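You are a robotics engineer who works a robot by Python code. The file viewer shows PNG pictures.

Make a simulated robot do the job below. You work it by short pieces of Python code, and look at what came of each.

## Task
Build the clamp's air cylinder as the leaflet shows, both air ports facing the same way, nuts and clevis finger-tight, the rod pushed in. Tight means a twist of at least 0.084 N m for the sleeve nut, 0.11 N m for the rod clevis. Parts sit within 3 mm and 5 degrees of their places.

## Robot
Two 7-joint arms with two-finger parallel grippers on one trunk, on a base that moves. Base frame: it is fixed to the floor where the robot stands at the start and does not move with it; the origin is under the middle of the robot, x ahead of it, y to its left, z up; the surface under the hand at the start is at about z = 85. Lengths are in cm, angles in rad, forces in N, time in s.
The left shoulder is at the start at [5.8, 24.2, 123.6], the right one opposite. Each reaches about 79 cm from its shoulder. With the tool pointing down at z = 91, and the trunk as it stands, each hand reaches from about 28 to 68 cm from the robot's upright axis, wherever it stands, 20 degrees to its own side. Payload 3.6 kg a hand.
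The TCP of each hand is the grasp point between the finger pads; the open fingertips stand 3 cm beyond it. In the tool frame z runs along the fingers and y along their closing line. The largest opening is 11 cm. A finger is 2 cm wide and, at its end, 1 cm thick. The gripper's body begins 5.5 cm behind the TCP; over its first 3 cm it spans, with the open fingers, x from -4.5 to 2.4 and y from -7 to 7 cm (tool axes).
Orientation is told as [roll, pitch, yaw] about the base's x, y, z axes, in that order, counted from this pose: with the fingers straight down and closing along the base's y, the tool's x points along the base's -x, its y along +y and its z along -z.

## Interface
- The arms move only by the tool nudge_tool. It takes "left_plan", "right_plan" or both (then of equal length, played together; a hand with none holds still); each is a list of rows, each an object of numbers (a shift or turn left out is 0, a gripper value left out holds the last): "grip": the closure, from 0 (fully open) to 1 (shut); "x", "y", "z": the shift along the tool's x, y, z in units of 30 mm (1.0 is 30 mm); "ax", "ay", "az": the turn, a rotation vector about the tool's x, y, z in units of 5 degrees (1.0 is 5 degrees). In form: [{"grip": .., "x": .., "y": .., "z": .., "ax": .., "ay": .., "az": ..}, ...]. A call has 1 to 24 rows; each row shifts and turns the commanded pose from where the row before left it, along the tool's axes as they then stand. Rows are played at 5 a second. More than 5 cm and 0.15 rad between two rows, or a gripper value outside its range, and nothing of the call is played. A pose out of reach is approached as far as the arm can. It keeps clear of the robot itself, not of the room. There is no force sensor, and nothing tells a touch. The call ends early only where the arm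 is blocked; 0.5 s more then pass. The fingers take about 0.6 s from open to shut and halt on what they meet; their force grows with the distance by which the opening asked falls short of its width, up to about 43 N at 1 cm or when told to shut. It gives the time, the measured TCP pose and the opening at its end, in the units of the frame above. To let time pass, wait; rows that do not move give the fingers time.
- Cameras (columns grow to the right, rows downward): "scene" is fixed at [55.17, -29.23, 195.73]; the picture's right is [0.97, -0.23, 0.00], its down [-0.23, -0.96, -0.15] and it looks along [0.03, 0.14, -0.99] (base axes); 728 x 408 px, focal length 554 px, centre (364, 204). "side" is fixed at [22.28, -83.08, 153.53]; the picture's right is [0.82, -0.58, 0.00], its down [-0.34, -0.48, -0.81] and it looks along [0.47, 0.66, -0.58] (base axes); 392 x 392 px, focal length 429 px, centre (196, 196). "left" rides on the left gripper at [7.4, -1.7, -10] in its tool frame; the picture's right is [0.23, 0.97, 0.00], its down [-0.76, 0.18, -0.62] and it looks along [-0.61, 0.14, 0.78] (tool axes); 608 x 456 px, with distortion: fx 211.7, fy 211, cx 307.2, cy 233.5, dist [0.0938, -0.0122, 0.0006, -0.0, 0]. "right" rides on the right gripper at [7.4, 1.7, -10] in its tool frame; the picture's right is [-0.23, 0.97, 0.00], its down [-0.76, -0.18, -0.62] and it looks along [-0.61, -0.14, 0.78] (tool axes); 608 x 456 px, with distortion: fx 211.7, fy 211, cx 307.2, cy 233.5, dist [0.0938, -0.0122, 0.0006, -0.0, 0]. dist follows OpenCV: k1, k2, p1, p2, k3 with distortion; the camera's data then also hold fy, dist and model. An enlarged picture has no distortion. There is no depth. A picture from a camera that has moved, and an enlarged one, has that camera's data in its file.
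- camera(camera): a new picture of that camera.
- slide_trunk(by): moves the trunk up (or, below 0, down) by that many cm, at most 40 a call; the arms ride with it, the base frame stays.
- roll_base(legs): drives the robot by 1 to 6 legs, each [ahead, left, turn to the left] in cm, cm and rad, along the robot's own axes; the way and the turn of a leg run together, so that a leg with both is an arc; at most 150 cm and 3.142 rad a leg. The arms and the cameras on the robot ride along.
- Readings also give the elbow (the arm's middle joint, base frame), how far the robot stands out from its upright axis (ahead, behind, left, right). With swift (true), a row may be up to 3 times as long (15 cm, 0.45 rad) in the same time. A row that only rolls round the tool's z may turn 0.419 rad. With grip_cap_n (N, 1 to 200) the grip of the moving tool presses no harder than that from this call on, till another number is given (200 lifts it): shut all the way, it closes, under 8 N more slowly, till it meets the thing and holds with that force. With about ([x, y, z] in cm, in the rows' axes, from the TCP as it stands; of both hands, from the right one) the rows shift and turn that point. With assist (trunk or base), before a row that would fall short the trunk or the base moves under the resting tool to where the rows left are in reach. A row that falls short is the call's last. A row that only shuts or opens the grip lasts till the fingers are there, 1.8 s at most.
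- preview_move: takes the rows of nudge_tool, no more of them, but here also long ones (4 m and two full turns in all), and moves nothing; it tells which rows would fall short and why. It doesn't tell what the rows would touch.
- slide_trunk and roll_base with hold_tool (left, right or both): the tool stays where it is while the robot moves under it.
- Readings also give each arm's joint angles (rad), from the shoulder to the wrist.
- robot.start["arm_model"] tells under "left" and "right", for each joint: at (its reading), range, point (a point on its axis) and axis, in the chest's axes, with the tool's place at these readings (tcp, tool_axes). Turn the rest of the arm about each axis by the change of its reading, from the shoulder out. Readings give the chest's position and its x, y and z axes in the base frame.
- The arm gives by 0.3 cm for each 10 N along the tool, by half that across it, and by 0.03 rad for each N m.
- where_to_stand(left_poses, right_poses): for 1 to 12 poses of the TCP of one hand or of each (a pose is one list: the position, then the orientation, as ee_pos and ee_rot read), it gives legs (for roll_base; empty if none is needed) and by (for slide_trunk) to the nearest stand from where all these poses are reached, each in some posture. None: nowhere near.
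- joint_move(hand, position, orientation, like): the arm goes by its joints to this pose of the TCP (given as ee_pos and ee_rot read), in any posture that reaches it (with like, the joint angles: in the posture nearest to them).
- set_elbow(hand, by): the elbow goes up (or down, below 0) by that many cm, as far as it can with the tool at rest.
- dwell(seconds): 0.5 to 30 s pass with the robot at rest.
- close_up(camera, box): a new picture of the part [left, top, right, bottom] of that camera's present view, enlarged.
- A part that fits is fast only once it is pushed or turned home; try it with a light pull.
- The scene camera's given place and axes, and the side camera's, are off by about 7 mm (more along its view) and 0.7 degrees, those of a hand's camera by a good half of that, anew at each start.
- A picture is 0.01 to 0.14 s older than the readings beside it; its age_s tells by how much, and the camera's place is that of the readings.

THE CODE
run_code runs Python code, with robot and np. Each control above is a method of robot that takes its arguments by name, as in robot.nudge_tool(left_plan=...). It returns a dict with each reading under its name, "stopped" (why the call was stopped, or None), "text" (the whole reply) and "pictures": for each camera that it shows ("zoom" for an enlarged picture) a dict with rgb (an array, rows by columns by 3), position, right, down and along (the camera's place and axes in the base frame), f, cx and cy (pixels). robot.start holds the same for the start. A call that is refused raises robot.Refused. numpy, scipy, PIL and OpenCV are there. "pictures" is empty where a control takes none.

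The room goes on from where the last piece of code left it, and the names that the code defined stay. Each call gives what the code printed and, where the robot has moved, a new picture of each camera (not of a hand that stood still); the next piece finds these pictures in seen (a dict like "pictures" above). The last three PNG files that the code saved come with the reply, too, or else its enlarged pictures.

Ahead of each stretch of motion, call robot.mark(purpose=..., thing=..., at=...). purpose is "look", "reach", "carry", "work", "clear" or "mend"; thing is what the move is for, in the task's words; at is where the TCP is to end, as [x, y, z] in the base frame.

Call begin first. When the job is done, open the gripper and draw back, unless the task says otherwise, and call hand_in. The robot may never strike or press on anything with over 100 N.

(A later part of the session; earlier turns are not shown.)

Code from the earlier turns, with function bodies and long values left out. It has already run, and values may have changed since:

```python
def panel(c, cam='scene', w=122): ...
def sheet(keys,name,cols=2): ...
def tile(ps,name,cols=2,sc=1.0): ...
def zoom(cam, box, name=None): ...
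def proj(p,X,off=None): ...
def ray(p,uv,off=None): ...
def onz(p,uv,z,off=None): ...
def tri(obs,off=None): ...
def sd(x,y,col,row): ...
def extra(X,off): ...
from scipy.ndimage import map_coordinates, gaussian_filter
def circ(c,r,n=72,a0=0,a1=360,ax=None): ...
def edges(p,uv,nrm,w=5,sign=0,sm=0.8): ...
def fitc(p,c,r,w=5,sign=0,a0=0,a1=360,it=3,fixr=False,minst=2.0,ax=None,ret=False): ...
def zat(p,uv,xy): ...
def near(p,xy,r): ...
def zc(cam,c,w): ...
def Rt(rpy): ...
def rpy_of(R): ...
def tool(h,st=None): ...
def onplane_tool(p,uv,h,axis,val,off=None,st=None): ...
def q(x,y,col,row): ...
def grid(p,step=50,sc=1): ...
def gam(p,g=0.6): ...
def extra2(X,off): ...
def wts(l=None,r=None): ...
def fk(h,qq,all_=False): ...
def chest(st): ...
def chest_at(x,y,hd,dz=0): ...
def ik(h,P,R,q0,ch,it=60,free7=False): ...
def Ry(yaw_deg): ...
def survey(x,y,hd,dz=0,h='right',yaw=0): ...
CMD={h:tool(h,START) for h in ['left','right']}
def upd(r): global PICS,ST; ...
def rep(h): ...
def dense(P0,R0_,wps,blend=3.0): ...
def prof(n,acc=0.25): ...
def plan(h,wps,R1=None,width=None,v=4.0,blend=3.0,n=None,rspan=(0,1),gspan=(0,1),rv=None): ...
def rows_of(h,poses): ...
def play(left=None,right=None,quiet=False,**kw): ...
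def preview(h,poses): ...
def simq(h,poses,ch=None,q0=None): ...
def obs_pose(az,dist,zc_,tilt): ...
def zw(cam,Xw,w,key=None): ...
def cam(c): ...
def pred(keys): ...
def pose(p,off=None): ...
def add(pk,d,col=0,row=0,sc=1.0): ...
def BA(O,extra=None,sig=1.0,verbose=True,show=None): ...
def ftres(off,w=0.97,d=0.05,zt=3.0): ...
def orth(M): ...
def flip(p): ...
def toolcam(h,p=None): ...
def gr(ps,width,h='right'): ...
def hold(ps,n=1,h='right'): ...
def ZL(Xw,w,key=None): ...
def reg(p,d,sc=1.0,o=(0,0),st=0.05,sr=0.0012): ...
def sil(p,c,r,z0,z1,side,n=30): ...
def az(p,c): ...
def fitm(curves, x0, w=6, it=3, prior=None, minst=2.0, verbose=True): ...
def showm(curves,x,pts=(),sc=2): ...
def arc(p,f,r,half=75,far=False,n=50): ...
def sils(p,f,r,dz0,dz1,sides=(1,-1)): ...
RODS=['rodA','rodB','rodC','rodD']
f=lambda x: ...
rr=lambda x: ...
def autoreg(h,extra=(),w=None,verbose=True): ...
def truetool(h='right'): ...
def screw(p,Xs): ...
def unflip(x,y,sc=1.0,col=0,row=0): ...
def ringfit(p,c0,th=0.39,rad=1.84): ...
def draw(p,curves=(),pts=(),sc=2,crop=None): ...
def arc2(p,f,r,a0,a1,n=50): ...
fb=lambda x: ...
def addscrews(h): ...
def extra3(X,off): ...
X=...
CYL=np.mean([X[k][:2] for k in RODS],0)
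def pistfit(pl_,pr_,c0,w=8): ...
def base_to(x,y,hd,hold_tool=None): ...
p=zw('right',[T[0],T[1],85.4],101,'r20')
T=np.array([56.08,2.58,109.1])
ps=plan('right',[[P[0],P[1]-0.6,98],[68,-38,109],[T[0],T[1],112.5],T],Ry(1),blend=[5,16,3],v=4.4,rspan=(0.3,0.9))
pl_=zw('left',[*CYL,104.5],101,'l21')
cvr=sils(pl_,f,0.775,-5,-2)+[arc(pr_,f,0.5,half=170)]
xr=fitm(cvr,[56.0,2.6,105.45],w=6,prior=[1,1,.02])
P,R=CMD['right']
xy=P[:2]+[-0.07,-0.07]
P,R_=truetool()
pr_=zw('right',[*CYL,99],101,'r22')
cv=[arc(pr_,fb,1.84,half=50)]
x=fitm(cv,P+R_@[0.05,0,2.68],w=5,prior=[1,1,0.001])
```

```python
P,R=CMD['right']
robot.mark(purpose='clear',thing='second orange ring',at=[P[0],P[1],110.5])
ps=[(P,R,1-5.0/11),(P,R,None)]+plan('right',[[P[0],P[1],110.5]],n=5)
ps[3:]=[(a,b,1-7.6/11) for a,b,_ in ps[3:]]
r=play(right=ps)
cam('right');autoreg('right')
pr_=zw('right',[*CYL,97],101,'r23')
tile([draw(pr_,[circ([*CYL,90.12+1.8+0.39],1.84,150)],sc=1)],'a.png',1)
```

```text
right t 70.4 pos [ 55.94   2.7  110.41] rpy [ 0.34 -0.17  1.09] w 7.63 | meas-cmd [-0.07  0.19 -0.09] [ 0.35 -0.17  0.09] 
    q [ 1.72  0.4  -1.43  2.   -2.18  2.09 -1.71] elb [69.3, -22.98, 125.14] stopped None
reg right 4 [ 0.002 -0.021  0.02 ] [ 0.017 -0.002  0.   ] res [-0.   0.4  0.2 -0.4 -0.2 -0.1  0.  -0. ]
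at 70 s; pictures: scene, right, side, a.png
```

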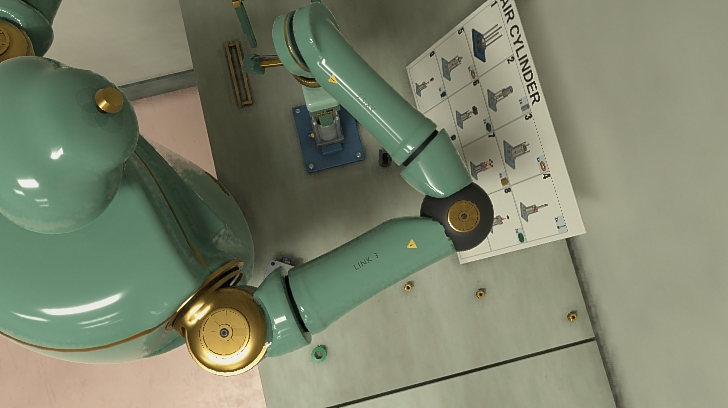

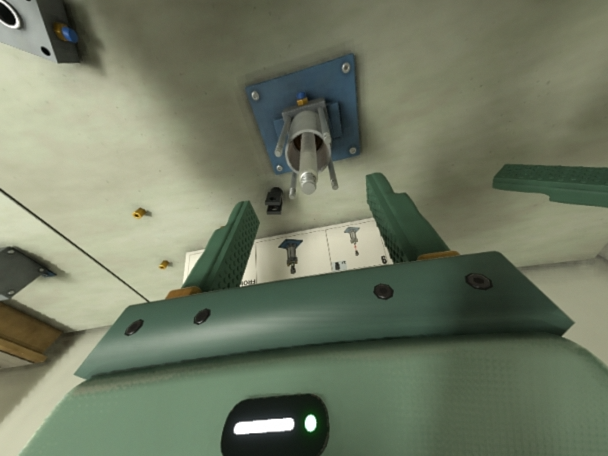

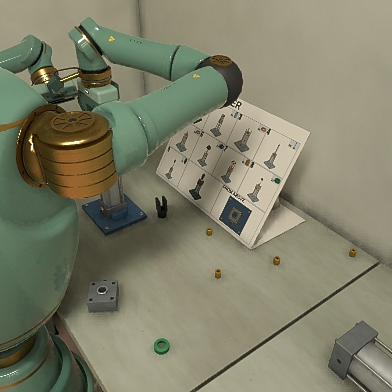

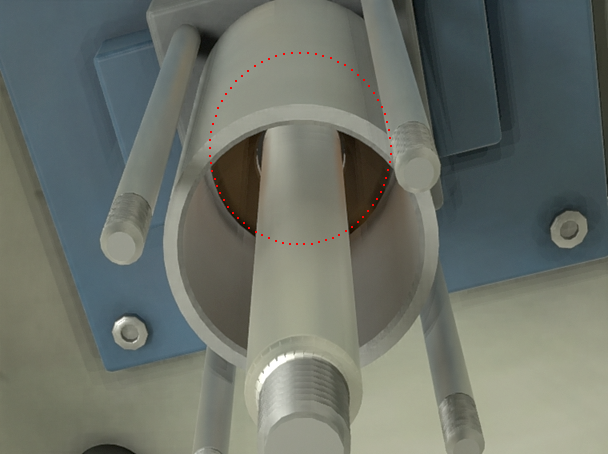

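```python
P,R=CMD['right']
leg=base_to(13.5,-5.5,0.0); print(leg)
robot.mark(purpose='reach',thing='head cap',at=P.tolist())
r=robot.roll_base(legs=[leg],hold_tool='both'); upd(r); print(r['stopped'],r['robot x, y, heading'],r['chest position'],r['chest axes']); rep('right');rep('left')
BASE=np.array(r['robot x, y, heading'])
cam('right');autoreg('right');P,R=truetool();print(P,np.degrees(rpy_of(R)),CMD['right'][0])
cam('scene');a=zc('scene',(282,277),121.3)
for k in ['h1','h2','h3','h4']: print(fitc(a,X[k],0.366,4)[0]-X[k])
tile([a],'a.png',1,0.6)
```

```text
[-5.53353353358971, 9.128709278161805, -0.548]
None [13.77, -5.5, 0.0] [17.49, -5.53, 123.73] [[0.9943, 0.0032, -0.1067], [-0.0033, 1.0, -0.0003], [0.1067, 0.0007, 0.9943]]
right t 75.6 pos [ 55.97   2.64 110.35] rpy [ 0.23 -0.06  1.03] w 7.63 | meas-cmd [-0.04  0.13 -0.15] [ 0.23 -0.05  0.03] 
    q [ 1.81 -0.03 -1.54  1.44 -2.09  1.97 -2.33] elb [50.32, -25.8, 127.88] stopped None
left t 75.6 pos [ 52.7   17.87 106.51] rpy [ -0.11 -41.83 -84.51] w 11.01 | meas-cmd [ 0.3  -0.   -0.01] [0.17 0.1  0.41] 
    q [ 0.97  1.3  -0.87  2.13  2.32 -1.34 -0.43] elb [28.65, 48.13, 118.33] stopped None
reg right 4 [-0.004 -0.124  0.086] [ 0.065  0.025 -0.052] res [-0.7  0.4  0.1 -0.8  0.1 -0.2  0.5  0.1]
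[ 56.072   2.58  110.415] [ 0.185 -0.039  1.027] [ 56.01   2.51 110.5 ]
[-0.006 -0.015  0.   ]
[-0.002 -0.063  0.   ]
[ 0.081 -0.399  0.   ]
[0. 0. 0.]
at 76 s; pictures: scene, side, a.png
```

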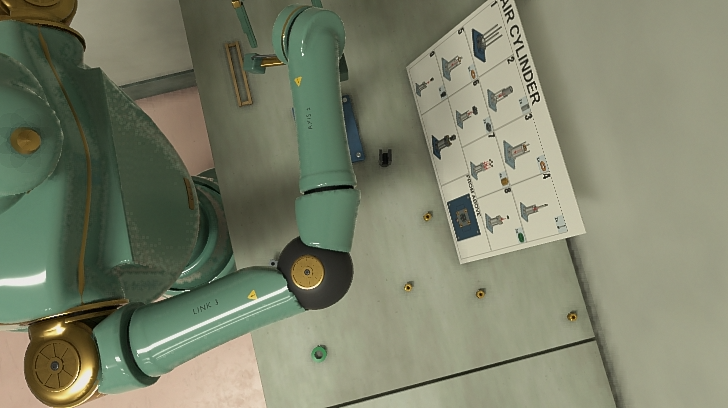

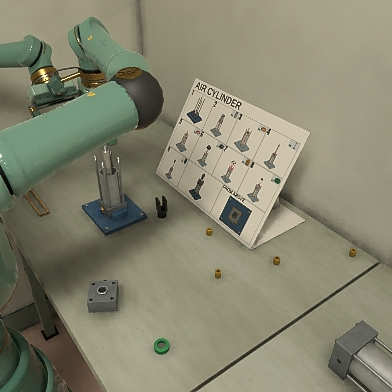

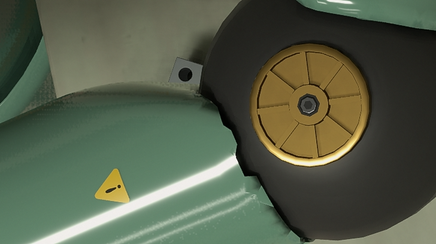

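```python
CMD['right']=(np.array([56.05,2.56,110.45]),Ry(1.0))
HC=np.mean([X[k] for k in ['h1','h2','h3','h4']],0); T=np.array([HC[0],HC[1],92.8])
robot.mark(purpose='reach',thing='head cap',at=T.tolist())
ps=plan('right',[[T[0],T[1],108],T],Ry(-120.83),blend=14,v=4.2,rspan=(0,0.92),n=20)
print(simq('right',ps))
r=play(right=ps)
cam('right')
p=zw('right',HC,130,'r24')
def capmodel(p,x0,keys=(0,1,2,3),w=6,a=2.046):
    def hole(i):
        def g(x):
            t=x[3]+np.pi/4+i*np.pi/2; return circ(x[:3]+a*2**.5*np.array([np.cos(t),np.sin(t),0]),0.366,40)
        return (p,g)
    return [hole(i) for i in keys]
cv=capmodel(p,None)
x=fitm(cv,[*HC,np.radians(59.17)],w=12,it=4); P,R=toolcam('right')
print('rel',x[:3]-P,'in tool',(x[:3]-P)@R,'yaw',np.degrees(x[3])-180,np.degrees(rpy_of(R)))
tile(showm(cv,x,sc=1),'a.png',1)
```

```text
(array([ 1.2 ,  0.91, -1.6 ,  2.48, -2.68,  1.89, -0.05]), np.float64(0.0), np.float64(0.0), array([ 38.6, -52.4, 113.6]))
Traceback (most recent call last):
  File "code59", line 7, in <module>
    r=play(right=ps)
  File "code14", line 57, in play
    r=robot.nudge_tool(**args,**kw); upd(r)
Refused: row 6 steps farther than a row can; nothing moved
at 76 s; pictures: scene, side
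```

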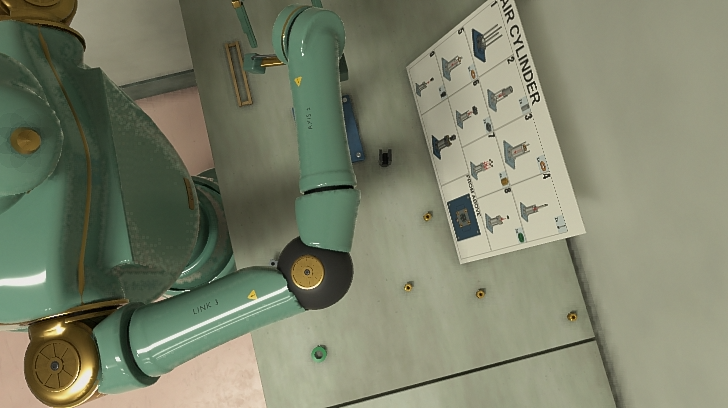

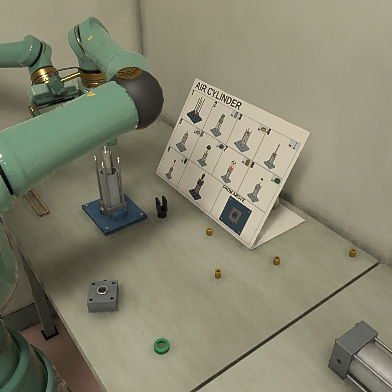

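```python
T=np.array([HC[0],HC[1],92.4])
ps=plan('right',[[52,-8,110],[43.5,-22.5,97],T],Ry(-120.83),blend=[8,5],v=4.2,rspan=(0,0.95))
print(len(ps),[simq('right',ps[:k])[0][3] for k in range(10,len(ps)+1,2)]);preview('right',ps)
r=play(right=ps)
cam('right')
p=zw('right',HC,130,'r24')
def capmodel(p,x0,keys=(0,1,2,3),w=6,a=2.046):
    def hole(i):
        def g(x):
            t=x[3]+np.pi/4+i*np.pi/2; return circ(x[:3]+a*2**.5*np.array([np.cos(t),np.sin(t),0]),0.366,40)
        return (p,g)
    return [hole(i) for i in keys]
cv=capmodel(p,None)
x=fitm(cv,[*HC,np.radians(59.17)],w=12,it=4); P,R=toolcam('right')
print('rel',x[:3]-P,'in tool',(x[:3]-P)@R,'yaw',np.degrees(x[3])-180,np.degrees(rpy_of(R)))
tile(showm(cv,x,sc=1),'a.png',1)
```

```text
21 [np.float64(2.12), np.float64(2.25), np.float64(2.35), np.float64(2.43), np.float64(2.47), np.float64(2.47)]
every row is in reach
right t 80.3 pos [ 40.8  -23.66  92.23] rpy [  -0.11    0.29 -120.78] w 7.63 | meas-cmd [ 0.02 -0.02 -0.17] [ 0.3  -0.05  0.05] 
    q [ 1.06  0.9  -1.48  2.48 -2.76  1.98 -0.14] elb [37.5, -52.32, 110.85] stopped None
fit [ 40.816 -23.742  88.521   1.031] [(40, 0.39), (40, 0.37), (40, 0.37), (40, 0.38)]
rel [-0.042 -0.123 -3.773] in tool [-0.142  0.035  3.772] yaw -120.91892130014588 [  -0.131    0.23  -120.906]
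at 80 s; pictures: scene, right, side, a.png
```

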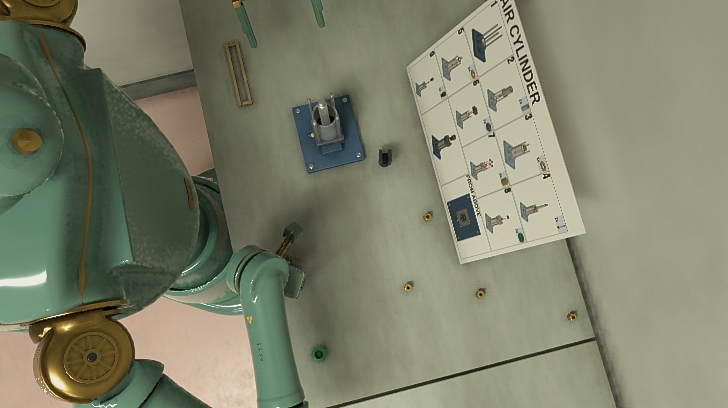

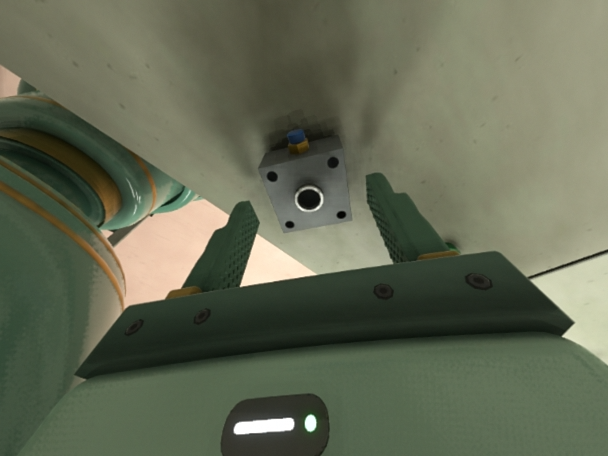

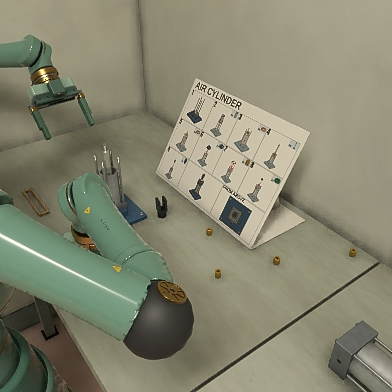

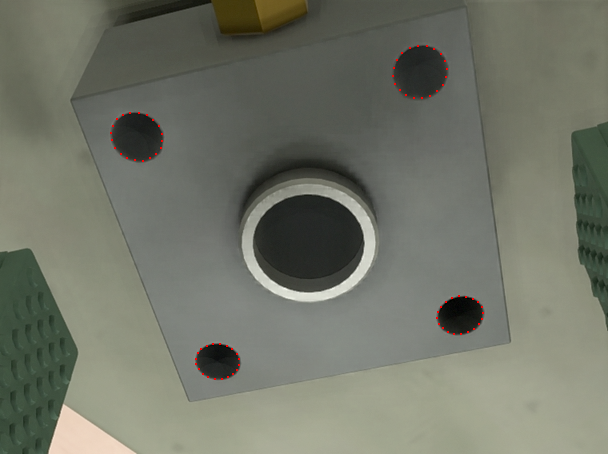

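```python
P,R=CMD['right']; T=P+[-0.04,-0.12,-3.1]
robot.mark(purpose='reach',thing='head cap',at=T.tolist())
ps=plan('right',[T],n=4); ps=[(a,b,1-6.4/11 if i>1 else None) for i,(a,b,_) in enumerate(ps)]
r=play(right=gr(hold(ps),4.6),grip_cap_n=30)
cam('right');P,R=toolcam('right')
p=zw('right',P+R@[0,0,0.67],140,'r25')
cv=capmodel(p,None)
x=fitm(cv,[*(P+R@[0,0,0.67]),np.radians(59.17)],w=12,it=4)
print('in tool',(x[:3]-P)@R,'yaw',np.degrees(x[3])-180,np.degrees(rpy_of(R)))
tile(showm(cv,x,sc=1),'a.png',1)
```

```text
right t 82.0 pos [ 40.82 -23.55  89.14] rpy [   0.23    0.34 -120.84] w 5.58 | meas-cmd [ 0.08  0.21 -0.16] [ 0.18 -0.37 -0.01] 
    q [ 1.    0.9  -1.52  2.42 -2.83  1.91 -0.13] elb [36.89, -52.39, 109.61] stopped None
fit [ 40.776 -23.753  88.481   1.031] [(40, 0.4), (40, 0.35), (40, 0.35), (40, 0.37)]
in tool [-0.107  0.012  0.648] yaw -120.90332602225168 [   0.199    0.195 -120.777]
at 82 s; pictures: scene, right, side, a.png
```

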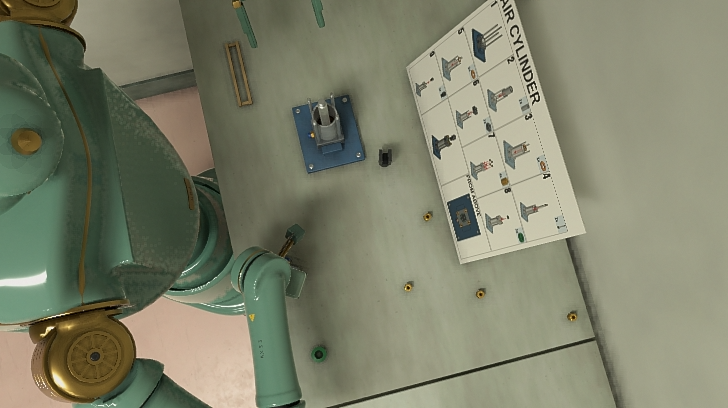

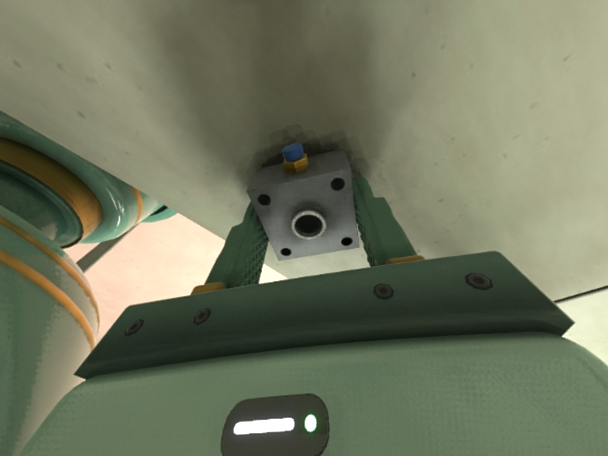

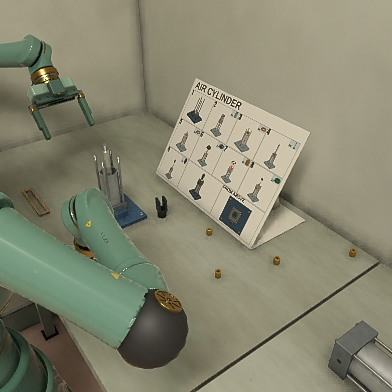

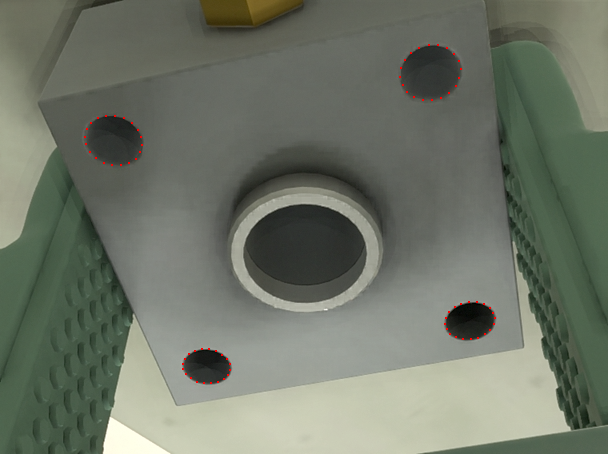

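```python
P,R=CMD['right']; T=np.array([55.87,2.55,110.3])
robot.mark(purpose='carry',thing='head cap',at=T.tolist())
ps=plan('right',[[41.3,-23.4,93],[48,-14,111],[T[0],T[1],113.3],T],Ry(1.05),blend=[2,8,2.5],v=4.2,rspan=(0.04,0.97))
print(len(ps),[simq('right',ps[:k])[0][3] for k in range(2,len(ps)+1,2)]);print([p[0].round(1).tolist() for p in ps[11:]])
r=play(right=ps)
cam('left');cam('right');autoreg('left');autoreg('right')
P,R=truetool();c0=P+R@[-0.107,0.012,0.648]
pl_=zw('left',[*CYL,105.5],101,'l26');pr_=zw('right',c0,150,'r26')
cv=capmodel(pr_,None)
x=fitm(cv,[*c0,np.radians(181)],w=8,it=4)
print('cap',x[:3]-[*CYL,0],'in tool',(x[:3]-P)@R,'yaw',np.degrees(x[3])-180,np.degrees(rpy_of(R)))
tile([draw(pl_,pts=[X[k] for k in RODS]).rotate(180)]+showm(cv,x,[X[k] for k in RODS]),'a.png',2,0.6)
```

```text
22 [np.float64(2.43), np.float64(2.46), np.float64(2.45), np.float64(2.39), np.float64(2.3), np.float64(2.15), np.float64(1.96), np.float64(1.74), np.float64(1.52), np.float64(1.44), np.float64(1.44)]
[[48.4, -12.8, 109.7], [49.5, -10.7, 110.9], [50.7, -8.4, 111.7], [51.8, -6.0, 112.1], [53.0, -3.6, 112.4], [54.1, -1.2, 112.8], [55.0, 0.8, 113.0], [55.7, 2.1, 112.4], [55.9, 2.5, 111.3], [55.9, 2.6, 110.5], [55.9, 2.6, 110.3]]
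right t 86.8 pos [ 55.85   2.59 110.04] rpy [ 0.06 -0.06  1.03] w 5.58 | meas-cmd [-0.02  0.04 -0.26] [ 0.06 -0.06 -0.02] 
    q [ 1.82 -0.03 -1.57  1.44 -2.06  1.93 -2.31] elb [50.29, -25.6, 128.32] stopped None
reg left 1 [-0.024 -0.005  0.004] [ 0.002 -0.024 -0.016] res [-0.1 -0. ]
reg right 3 [-0.072 -0.006  0.049] [-0.018 -0.034 -0.111] res [-0.5  0.2  0.3 -0.6  0.1  0.2]
fit [ 56.017   2.677 109.558   3.159] [(40, 0.34), (40, 0.41), (40, 0.17), (40, 0.25)]
cap [  0.068   0.109 109.558] in tool [-0.089  0.003  0.63 ] yaw 0.9985839759953876 [-0.016 -0.15   1.011]
at 87 s; pictures: scene, right, side, a.png
```

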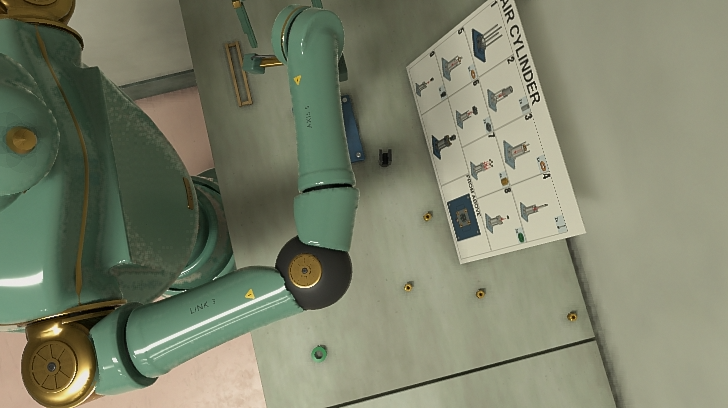

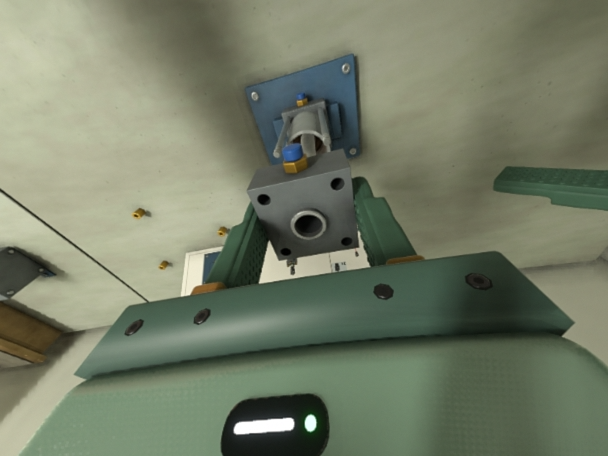

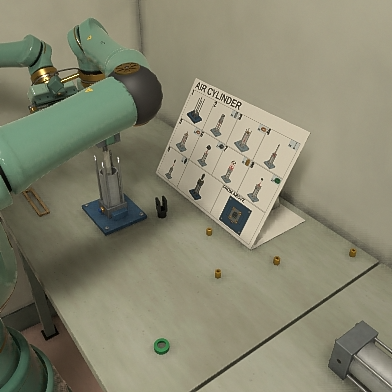

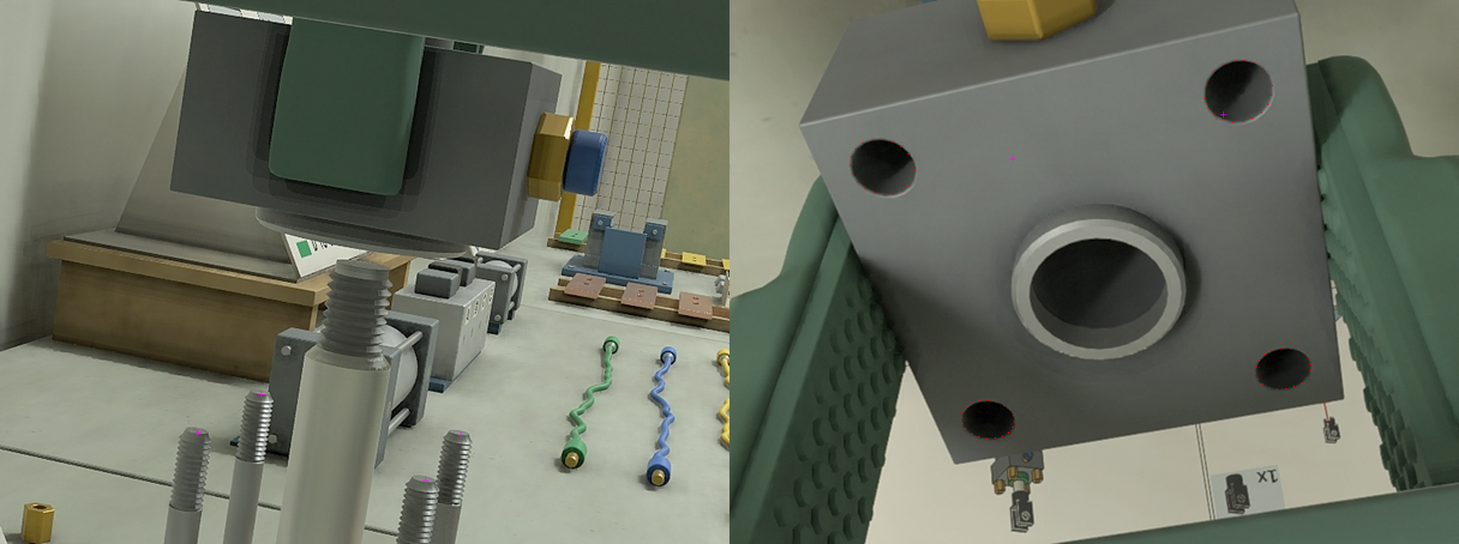

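```python
def capcorners(x,dz,a=2.8):
    return [x[:3]+a*2**.5*np.array([np.cos(x[3]+np.pi/4+i*np.pi/2),np.sin(x[3]+np.pi/4+i*np.pi/2),0])+[0,0,dz] for i in range(4)]
def line(p,g,n=25): return (p,lambda x:np.linspace(*g(x),n))
H=3.05
def capleft(p):
    return [line(p,lambda x:(capcorners(x,-H+0.15)[2],capcorners(x,-0.6)[2])),line(p,lambda x:(capcorners(x,-H+0.15)[3],capcorners(x,-0.6)[3])),line(p,lambda x:(capcorners(x,-H)[2],capcorners(x,-H)[3]))]
xl=fitm(capleft(pl_),x,w=8,prior=[1,0.001,1,0.0001]);print(xl[:3]-[*CYL,0])
xr=fitm(sils(pl_,f,0.79,-4,-1.9),[*CYL,105.5],w=6,prior=[1,.001,.001]);print(xr-[*CYL,0])
tile(showm(capleft(pl_),xl,sc=1),'a.png',1)
```

```text
fit [ 56.042   2.677 109.602   3.159] [(25, 1.05), (25, 0.46), (24, 0.63)]
[  0.093   0.109 109.602]
fit [ 55.959   2.567 105.5  ] [(30, 0.77), (30, 0.48)]
[  0.011   0.    105.5  ]
at 87 s; pictures: a.png
```

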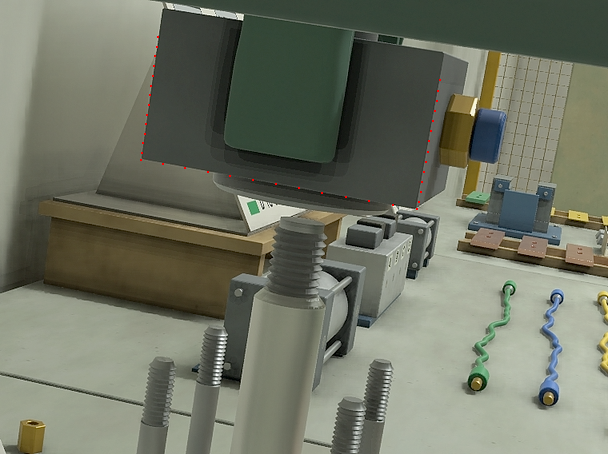

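```python
P,R=CMD['right']; xy=P[:2]+[-0.07,-0.09]
robot.mark(purpose='carry',thing='head cap',at=[*xy,106.5])
r=play(right=[(np.array([*xy,z]),R,None) for z in (110.0,109.4,108.7,108.2,107.8,107.4,107.0,106.7,106.5)])
cam('left');cam('right');autoreg('left');autoreg('right')
def capcheck(tag):
    P,R=truetool();c0=P+R@[-0.09,0.0,0.63]
    pl_=zw('left',c0-[0,0,2.5],101,'l'+tag);pr_=zw('right',c0-[0,0,1],160,'r'+tag)
    cv=capmodel(pr_,None,keys=(0,3))+capmodel(pr_,None,keys=(1,2))
    x=fitm(cv,[*c0,np.radians(181)],w=6,it=4)
    print('cap',x[:3]-[*CYL,0],'in tool',(x[:3]-P)@R,'yaw',np.degrees(x[3])-180,np.degrees(rpy_of(R)))
    xl=fitm(capleft(pl_),x,w=6,prior=[1,0.001,1,0.0001]);print(xl[:3]-[*CYL,0])
    tile(showm(capleft(pl_),xl,[X[k] for k in RODS])+showm(cv,x),'a.png',2,0.6)
capcheck('27')
```

```text
right t 89.7 pos [ 55.75   2.55 106.34] rpy [ 0.11 -0.06  1.03] w 5.58 | meas-cmd [-0.05  0.09 -0.16] [ 0.12 -0.06 -0.02] 
    q [ 1.75 -0.02 -1.61  1.47 -2.09  1.86 -2.26] elb [50.42, -25.92, 126.2] stopped None
reg left 1 [-0.023 -0.005  0.003] [ 0.003 -0.022 -0.015] res [-0.1 -0. ]
reg right 3 [-0.035  0.078  0.001] [-0.066  0.002 -0.083] res [-0.1  0.1  0.5 -0.2 -0.4  0.3]
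fit [ 55.852   2.515 105.836   3.158] [(40, 0.38), (40, 0.48), (40, 0.25), (40, 0.25)]
cap [ -0.096  -0.052 105.836] in tool [-0.085  0.007  0.624] yaw 0.9534645921848153 [ 0.031 -0.25   0.997]
fit [ 55.906   2.515 105.772   3.158] [(23, 0.77), (24, 0.47), (12, 0.5)]
[ -0.042  -0.052 105.772]
at 90 s; pictures: scene, right, side, a.png
```

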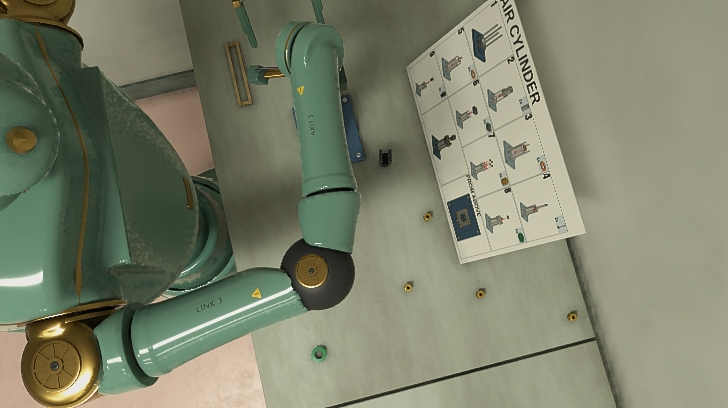

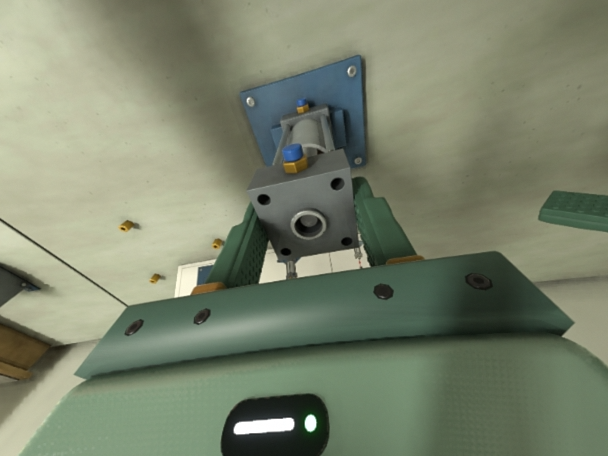

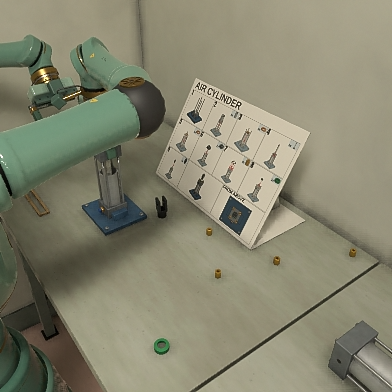

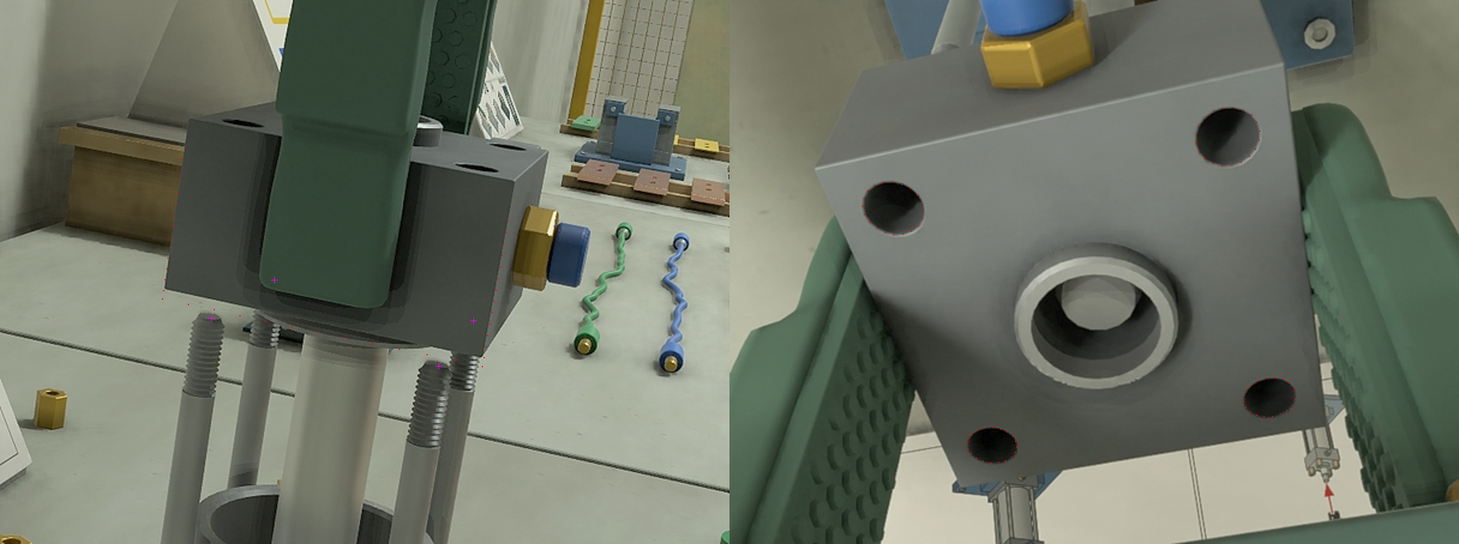

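```python
P,R=CMD['right']; xy=P[:2]+[0.04,0.03]
robot.mark(purpose='carry',thing='head cap',at=[*xy,101.6])
r=play(right=[(np.array([*xy,z]),R,None) for z in (106.3,106.05,105.8,105.5,105.2)])
d=tool('right')[0][2]-CMD['right'][0][2]
if d<0.2:
    r=play(right=[(np.array([*xy,z]),R,None) for z in (104.8,104.1,103.4,102.8,102.4,102.1,101.85,101.6)])
cam('left');cam('right');autoreg('left');autoreg('right')
capcheck('28'); print(truetool()[0])
```

```text
right t 91.0 pos [ 55.8    2.51 105.17] rpy [0.06 0.   1.09] w 5.58 | meas-cmd [-0.04  0.02 -0.03] [0.06 0.   0.04] 
    q [ 1.73 -0.02 -1.62  1.47 -2.1   1.84 -2.25] elb [50.64, -26.07, 125.34] stopped None
right t 92.9 pos [ 55.68   2.54 101.84] rpy [0.11 0.11 1.2 ] w 5.58 | meas-cmd [-0.16  0.05  0.24] [0.11 0.12 0.15] 
    q [ 1.66 -0.03 -1.66  1.45 -2.12  1.78 -2.23] elb [50.38, -25.8, 123.41] stopped None
reg left 1 [-0.027 -0.008  0.003] [ 0.006 -0.026 -0.018] res [-0.1 -0. ]
reg right 2 [ 0.01  -0.008  0.008] [0.002 0.006 0.009] res [-0.   0.   0.1 -0.1]
fit [ 55.932   2.518 101.16    3.156] [(34, 0.25), (32, 0.27), (28, 0.53), (26, 0.69)]
cap [ -0.016  -0.05  101.16 ] in tool [-0.091 -0.007  0.652] yaw 0.7989846293706648 [0.122 0.102 1.018]
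fit [ 55.921   2.518 101.165   3.156] [(25, 0.52), (25, 0.48), (18, 0.24)]
[ -0.028  -0.05  101.165]
[ 55.842   2.522 101.812]
at 93 s; pictures: scene, right, side, a.png
```

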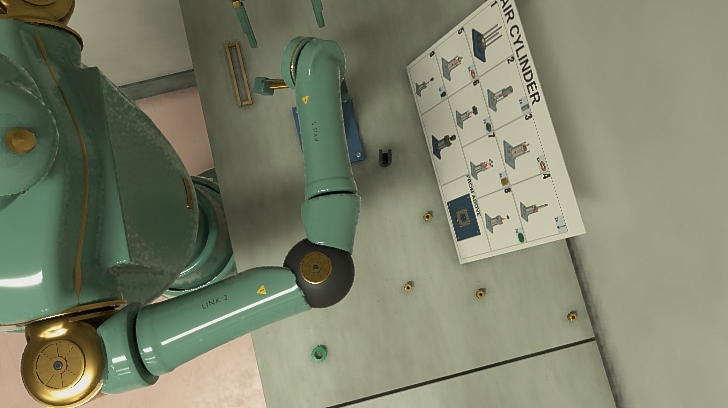

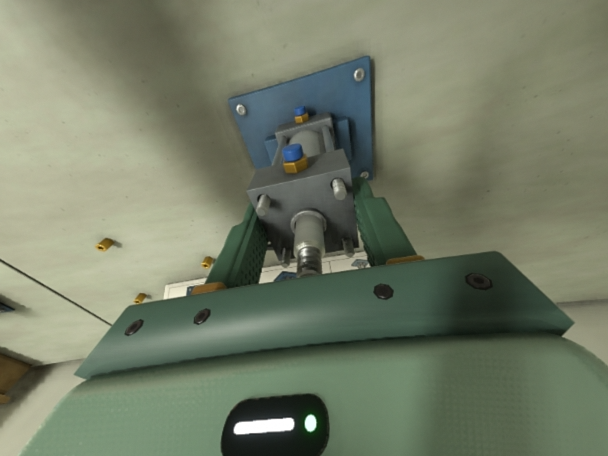

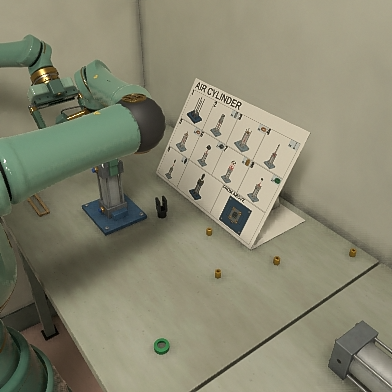

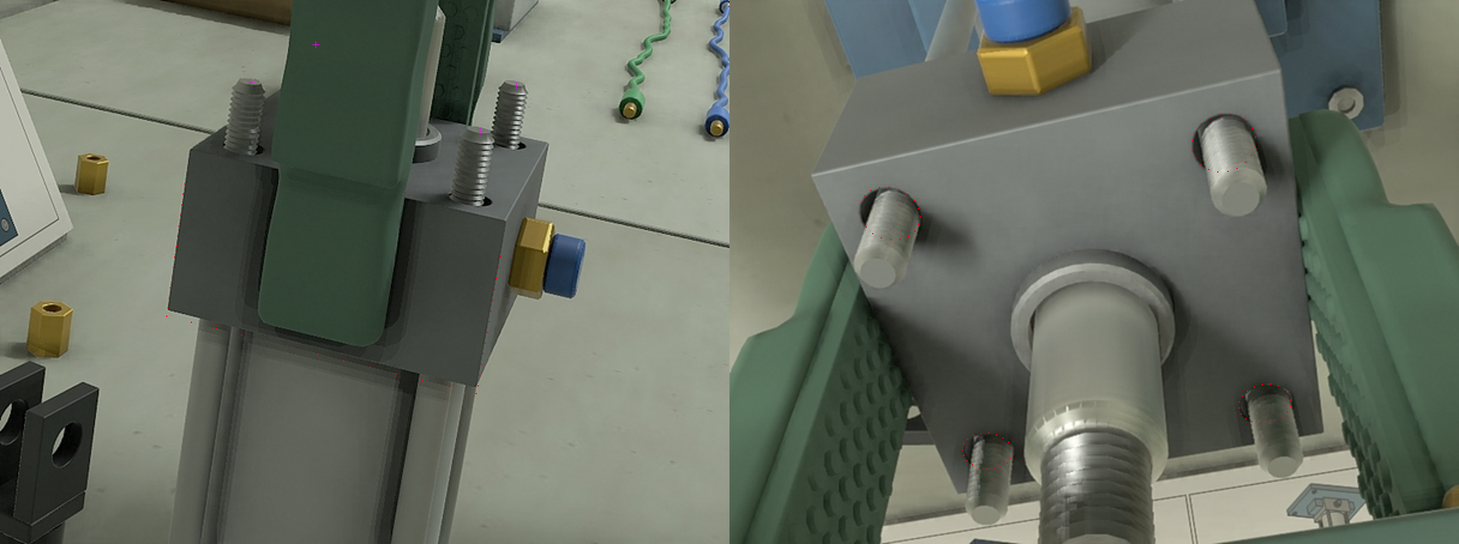

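```python
CAPZ=101.17
cam('scene')
def hexv(x,dz=0,af=None):
    af=x[4] if af is None else af
    return [x[:3]+af/3**.5*np.array([np.cos(x[3]+np.pi/6+i*np.pi/3),np.sin(x[3]+np.pi/6+i*np.pi/3),0])+[0,0,dz] for i in range(7)]
def hexedges(p,x0,which='all',dz=0,af=None,n=14,half=95):
    out=[]
    for i in range(6):
        nd=np.degrees(x0[3])+60*(i+1); d=abs((nd-az(p,x0)+180)%360-180)
        if which=='all' or (which=='far' and d>180-half) or (which=='near' and d<half):
            out.append((p,(lambda x,i=i:(lambda v:np.linspace(v[i]*.85+v[i+1]*.15,v[i]*.15+v[i+1]*.85,n))(hexv(x,dz,af)))))
    return out
def hexscore(p,x,cv):
    s_=0
    for _,g in cv:
        uv=proj(p,g(x)); T=np.gradient(uv,axis=0); N=np.stack([T[:,1],-T[:,0]],-1); N/=np.linalg.norm(N,axis=1,keepdims=True)
        im=p.setdefault('_g',gaussian_filter(p['rgb'].astype(float),(1,1,0)))
        a=[np.stack([map_coordinates(im[...,c],[(uv+t*N)[:,1]-.5,(uv+t*N)[:,0]-.5],order=1,mode='nearest') for c in range(3)],-1) for t in (-1.5,1.5)]
        s_+=np.linalg.norm(a[0]-a[1],axis=1).mean()
    return s_/len(cv)
NUT={};ims=[]
for k in ['n1','n2','n3','n4']:
    p=zw('scene',X[k],40); c=fitc(p,X[k],0.33,6)[0]
    best=max(((hexscore(p,np.array([*c,t,af]),hexedges(p,[*c,t,af])),t,af) for t in np.radians(np.arange(0,60,2)) for af in (1.3,1.35,1.4,1.45,1.5)))
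    x0=np.array([*c,best[1],best[2]]); cv=hexedges(p,x0)
    x=fitm(cv,x0,w=3,prior=[.02,.02,.001,1,1]); NUT[k]=x; print(k,x[:3],np.degrees(x[3]),x[4])
    ims.append(showm(cv,x,sc=1)[0].crop((214,54,514,354)))
tile(ims,'a.png',4)
```

```text
fit [ 71.385 -18.544  86.628  -0.016   1.28 ] [(14, 0.25), (14, 0.48), (14, 0.5), (14, 0.25), (14, 0.57), (14, 0.33)]
n1 [ 71.385 -18.544  86.628] -0.888634496295869 1.2796399237690725
fit [ 64.35  -31.12   86.624   0.353   1.299] [(14, 0.27), (14, 0.05), (0, None), (3, 1.19), (14, 0.02), (14, 0.04)]
n2 [ 64.35  -31.12   86.624] 20.25285438921889 1.299000684962421
fit [ 77.734 -35.558  86.628   0.661   1.275] [(13, 0.89), (14, 0.4), (14, 0.25), (14, 0.54), (14, 0.31), (14, 0.21)]
n3 [ 77.734 -35.558  86.628] 37.85314887071915 1.2745008908846271
fit [ 93.988 -43.798  86.626   0.264   1.282] [(7, 1.3), (14, 0.44), (14, 0.03), (14, 0.24), (14, 0.26), (14, 0.02)]
n4 [ 93.988 -43.798  86.626] 15.141296686142608 1.282085628224371
at 93 s; pictures: a.png
```

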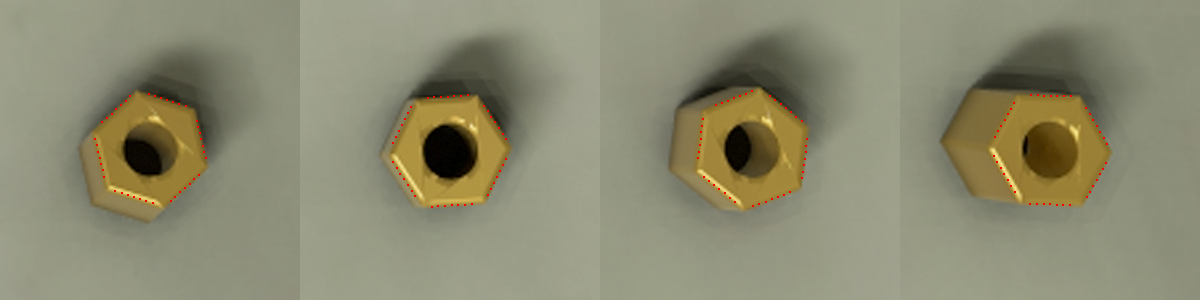

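```python
P,R=CMD['right']
robot.mark(purpose='clear',thing='head cap',at=[P[0],P[1],110])
r=play(right=[(P+[0,0,0.2],R,1-6.8/11),(P+[0,0,0.2],R,None)],quiet=True)
def nuthover(k,yaw,wps,blend,width=3.2,z=90.8,**kw):
    T=np.array([NUT[k][0]+0.08,NUT[k][1],z])
    robot.mark(purpose='reach',thing='sleeve nut',at=T.tolist())
    ps=plan('right',wps+[[T[0],T[1],z+12],T],Ry(yaw),blend=blend,v=4.4,**kw)
    ps=[(a,b,1-width/11 if i>=len(ps)*0.55 else None) for i,(a,b,_) in enumerate(ps)]
    return ps
def nutmeas(k,tag):
    cam('right');P,R=toolcam('right')
    p=zw('right',NUT[k][:3],80,'r'+tag); c=fitc(p,NUT[k][:3],0.33,14,fixr=True)[0]
    x0=np.array([*c,NUT[k][3],1.3]); cv=hexedges(p,x0,'far')+hexedges(p,x0,'near',dz=-1.6,half=70)+[arc(p,f,0.33,half=70)]
    x=fitm(cv,x0,w=6,prior=[1,1,0.05,1,0.005]); print('rel',x[:3]-P,'in tool',(x[:3]-P)@R,'yaw diff',(np.degrees(x[3]-rpy_of(R)[2])+60)%60-30)
    tile(showm(cv,x,sc=1),'a.png',1); return x[:3]-P,x
ps=nuthover('n2',-9.7,[[P[0],P[1],111.8]],[2.5,9],rspan=(0.3,0.9))
print(len(ps),simq('right',ps),[p[0].round(1).tolist() for p in ps[:8]])
r=play(right=ps)
d,x=nutmeas('n2','29')
```

```text
17 (array([ 1.48,  0.76, -1.75,  1.54, -2.14,  1.5 , -2.59]), np.float64(0.0), np.float64(0.0), array([ 43.7, -49.1, 118.9])) [[55.8, 2.5, 102.3], [55.8, 2.5, 103.8], [55.8, 2.5, 106.3], [55.8, 2.5, 109.8], [56.7, -0.7, 110.9], [57.7, -4.7, 109.9], [58.7, -8.7, 108.8], [59.7, -12.7, 107.7]]
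right t 97.3 pos [ 64.28 -30.97  90.55] rpy [ 0.23  0.   -9.63] w 3.26 | meas-cmd [-0.15  0.15 -0.25] [ 0.23 -0.04  0.07] 
    q [ 1.47  0.76 -1.74  1.54 -2.15  1.5  -2.59] elb [43.3, -49.05, 118.73] stopped None
fit [ 64.41  -31.229  86.623   0.351   1.154] [(14, 0.05), (2, 0.88), (5, 0.3), (9, 0.49), (13, 0.25), (5, 1.0)]
rel [-0.154 -0.213 -4.044] in tool [ 0.128 -0.245  4.043] yaw diff -0.26924093047389874
at 97 s; pictures: scene, right, side, a.png
```

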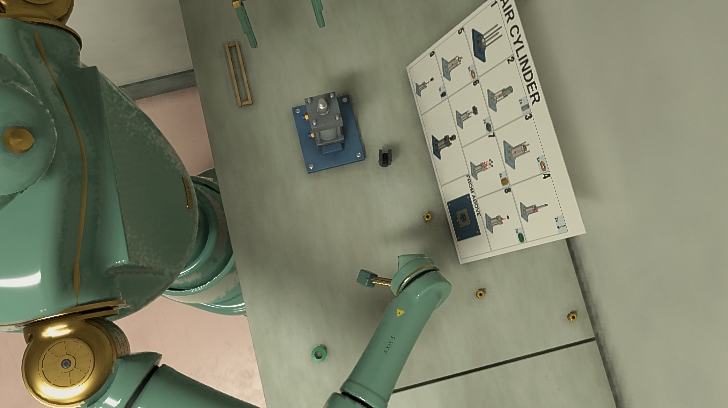

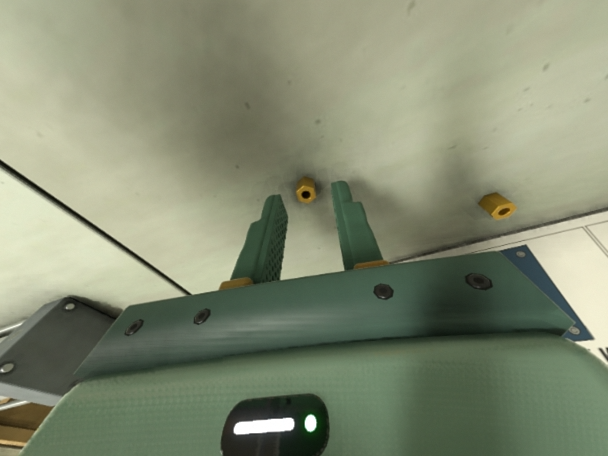

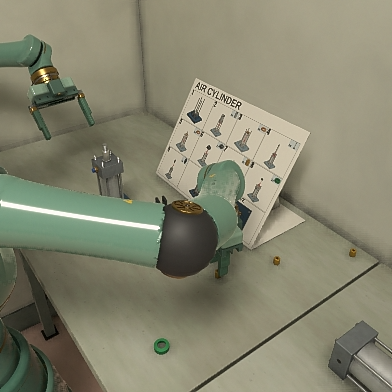

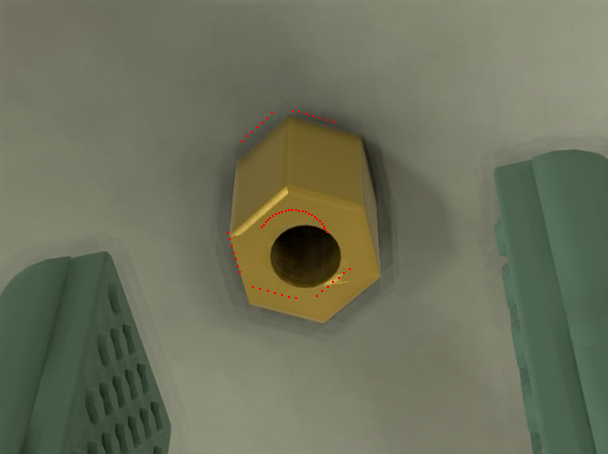

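```python
def coarse(cv,x0,idx=(0,1),rng=0.4,st=0.03):
    D=[]
    for p,g in [c[:2] for c in cv]:
        im=p.setdefault('_g',gaussian_filter(p['rgb'].astype(float),(1,1,0)))
        if '_gx' not in p: p['_gx']=np.gradient(gaussian_filter(im,(1,1,0)),axis=1);p['_gy']=np.gradient(gaussian_filter(im,(1,1,0)),axis=0)
        uv=proj(p,g(x0)); T=np.gradient(uv,axis=0); N=np.stack([T[:,1],-T[:,0]],-1); N/=np.linalg.norm(N,axis=1,keepdims=True)
        J=[]
        for i in idx:
            y=np.array(x0,float);y[i]+=0.1; J.append((proj(p,g(y))-uv)/0.1)
        D.append((p,uv,N,J))
    gs=np.arange(-rng,rng+1e-6,st); G=np.stack(np.meshgrid(*[gs]*len(idx),indexing='ij'),-1).reshape(-1,len(idx)); S=np.zeros(len(G))
    for p,uv,N,J in D:
        U=uv[None]+sum(G[:,j,None,None]*J[j][None] for j in range(len(idx)))
        ix=np.clip(U[...,0].astype(int),0,p['rgb'].shape[1]-1);iy=np.clip(U[...,1].astype(int),0,p['rgb'].shape[0]-1)
        g_=p['_gx'][iy,ix]*N[None,:,0,None]+p['_gy'][iy,ix]*N[None,:,1,None]
        S+=np.sqrt(np.linalg.norm(g_,axis=-1)).mean(1)
    y=np.array(x0,float); y[list(idx)]+=G[S.argmax()]; return y
def nutfit(p,x0,zprior=0.001,rng=0.4,bottom=True):
    cv=hexedges(p,x0,'far')+(hexedges(p,x0,'near',dz=-1.6,half=70) if bottom else [])+[arc(p,f,0.33,half=70),arc(p,f,0.33,half=70,far=True)]
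    x=coarse(cv,x0,rng=rng); x=fitm(cv,x,w=4,prior=[1,1,zprior,1,0.0005]); return cv,x
def nutmeas(k,tag):
    cam('right');P,R=toolcam('right')
    p=zw('right',NUT[k][:3],80,'r'+tag)
    cv,x=nutfit(p,np.array([*NUT[k][:4],1.3])); print('rel',x[:3]-P,'in tool',(x[:3]-P)@R,'yaw diff',(np.degrees(x[3]-rpy_of(R)[2])+60)%60-30, 'toolz',P[2])
    tile(showm(cv,x,sc=1),'a.png',1); return x[:3]-P,x
d,x=nutmeas('n2','29')
```

```text
fit [ 64.594 -31.186  86.624   0.356   1.3  ] [(14, 0.01), (14, 0.01), (14, 0.12), (0, None), (13, 1.26), (50, 0.5), (50, 0.5)]
rel [ 0.03  -0.17  -4.044] in tool [-0.046 -0.172  4.043] yaw diff -0.018188194422080528 toolz 90.667243392606
at 97 s; pictures: a.png
```

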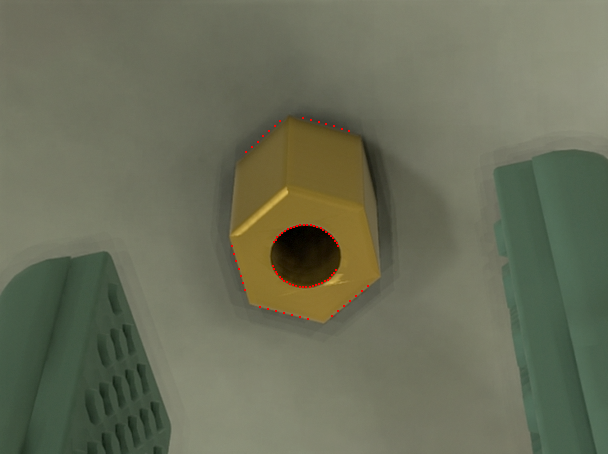

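```python
def nutgrab(d,tag,yawhex):
    P,R=CMD['right']; T=P+[d[0],d[1],d[2]+2.22]
    robot.mark(purpose='reach',thing='sleeve nut',at=T.tolist())
    ps=plan('right',[T],n=3); ps=[(a,b,1-2.2/11) for a,b,_ in ps]
    r=play(right=gr(hold(ps),0.6),grip_cap_n=14)
    return nutinhand(tag)
def nutinhand(tag,z=2.22,show=True):
    cam('right');P,R=truetool(); c0=P+R@[0,0,z]
    p=zw('right',c0,70,'r'+tag)
    x0=np.array([*c0,rpy_of(R)[2]+np.pi/2,1.3])
    cv=[arc(p,f,0.33,half=75),arc(p,f,0.33,half=75,far=True)]+hexedges(p,x0,'far',half=60)
    x=coarse(cv,x0,rng=0.25,st=0.02); x=fitm(cv,x,w=4,prior=[1,1,0.001,1,0.0005]); e=(x[:3]-P)@R
    print('in tool',e,'yaw diff',(np.degrees(x[3]-rpy_of(R)[2])+60)%60-30)
    if show: tile(showm(cv,x,sc=1),'a.png',1)
    return e
e=nutgrab(d,'30',0)
```

```text
right t 99.4 pos [ 64.57 -31.13  88.89] rpy [ 0.29  0.17 -9.57] w 1.25 | meas-cmd [ 0.11  0.16 -0.09] [0.31 0.12 0.13] 
    q [ 1.44  0.74 -1.74  1.5  -2.15  1.46 -2.6 ] elb [43.71, -48.76, 117.81] stopped None
fit [ 64.527 -31.236  86.69    1.397   1.3  ] [(50, 0.24), (50, 0.49), (14, 0.4), (11, 0.32)]
in tool [0.074 0.013 2.22 ] yaw diff -0.32326963905995854
at 99 s; pictures: scene, right, side, a.png
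```

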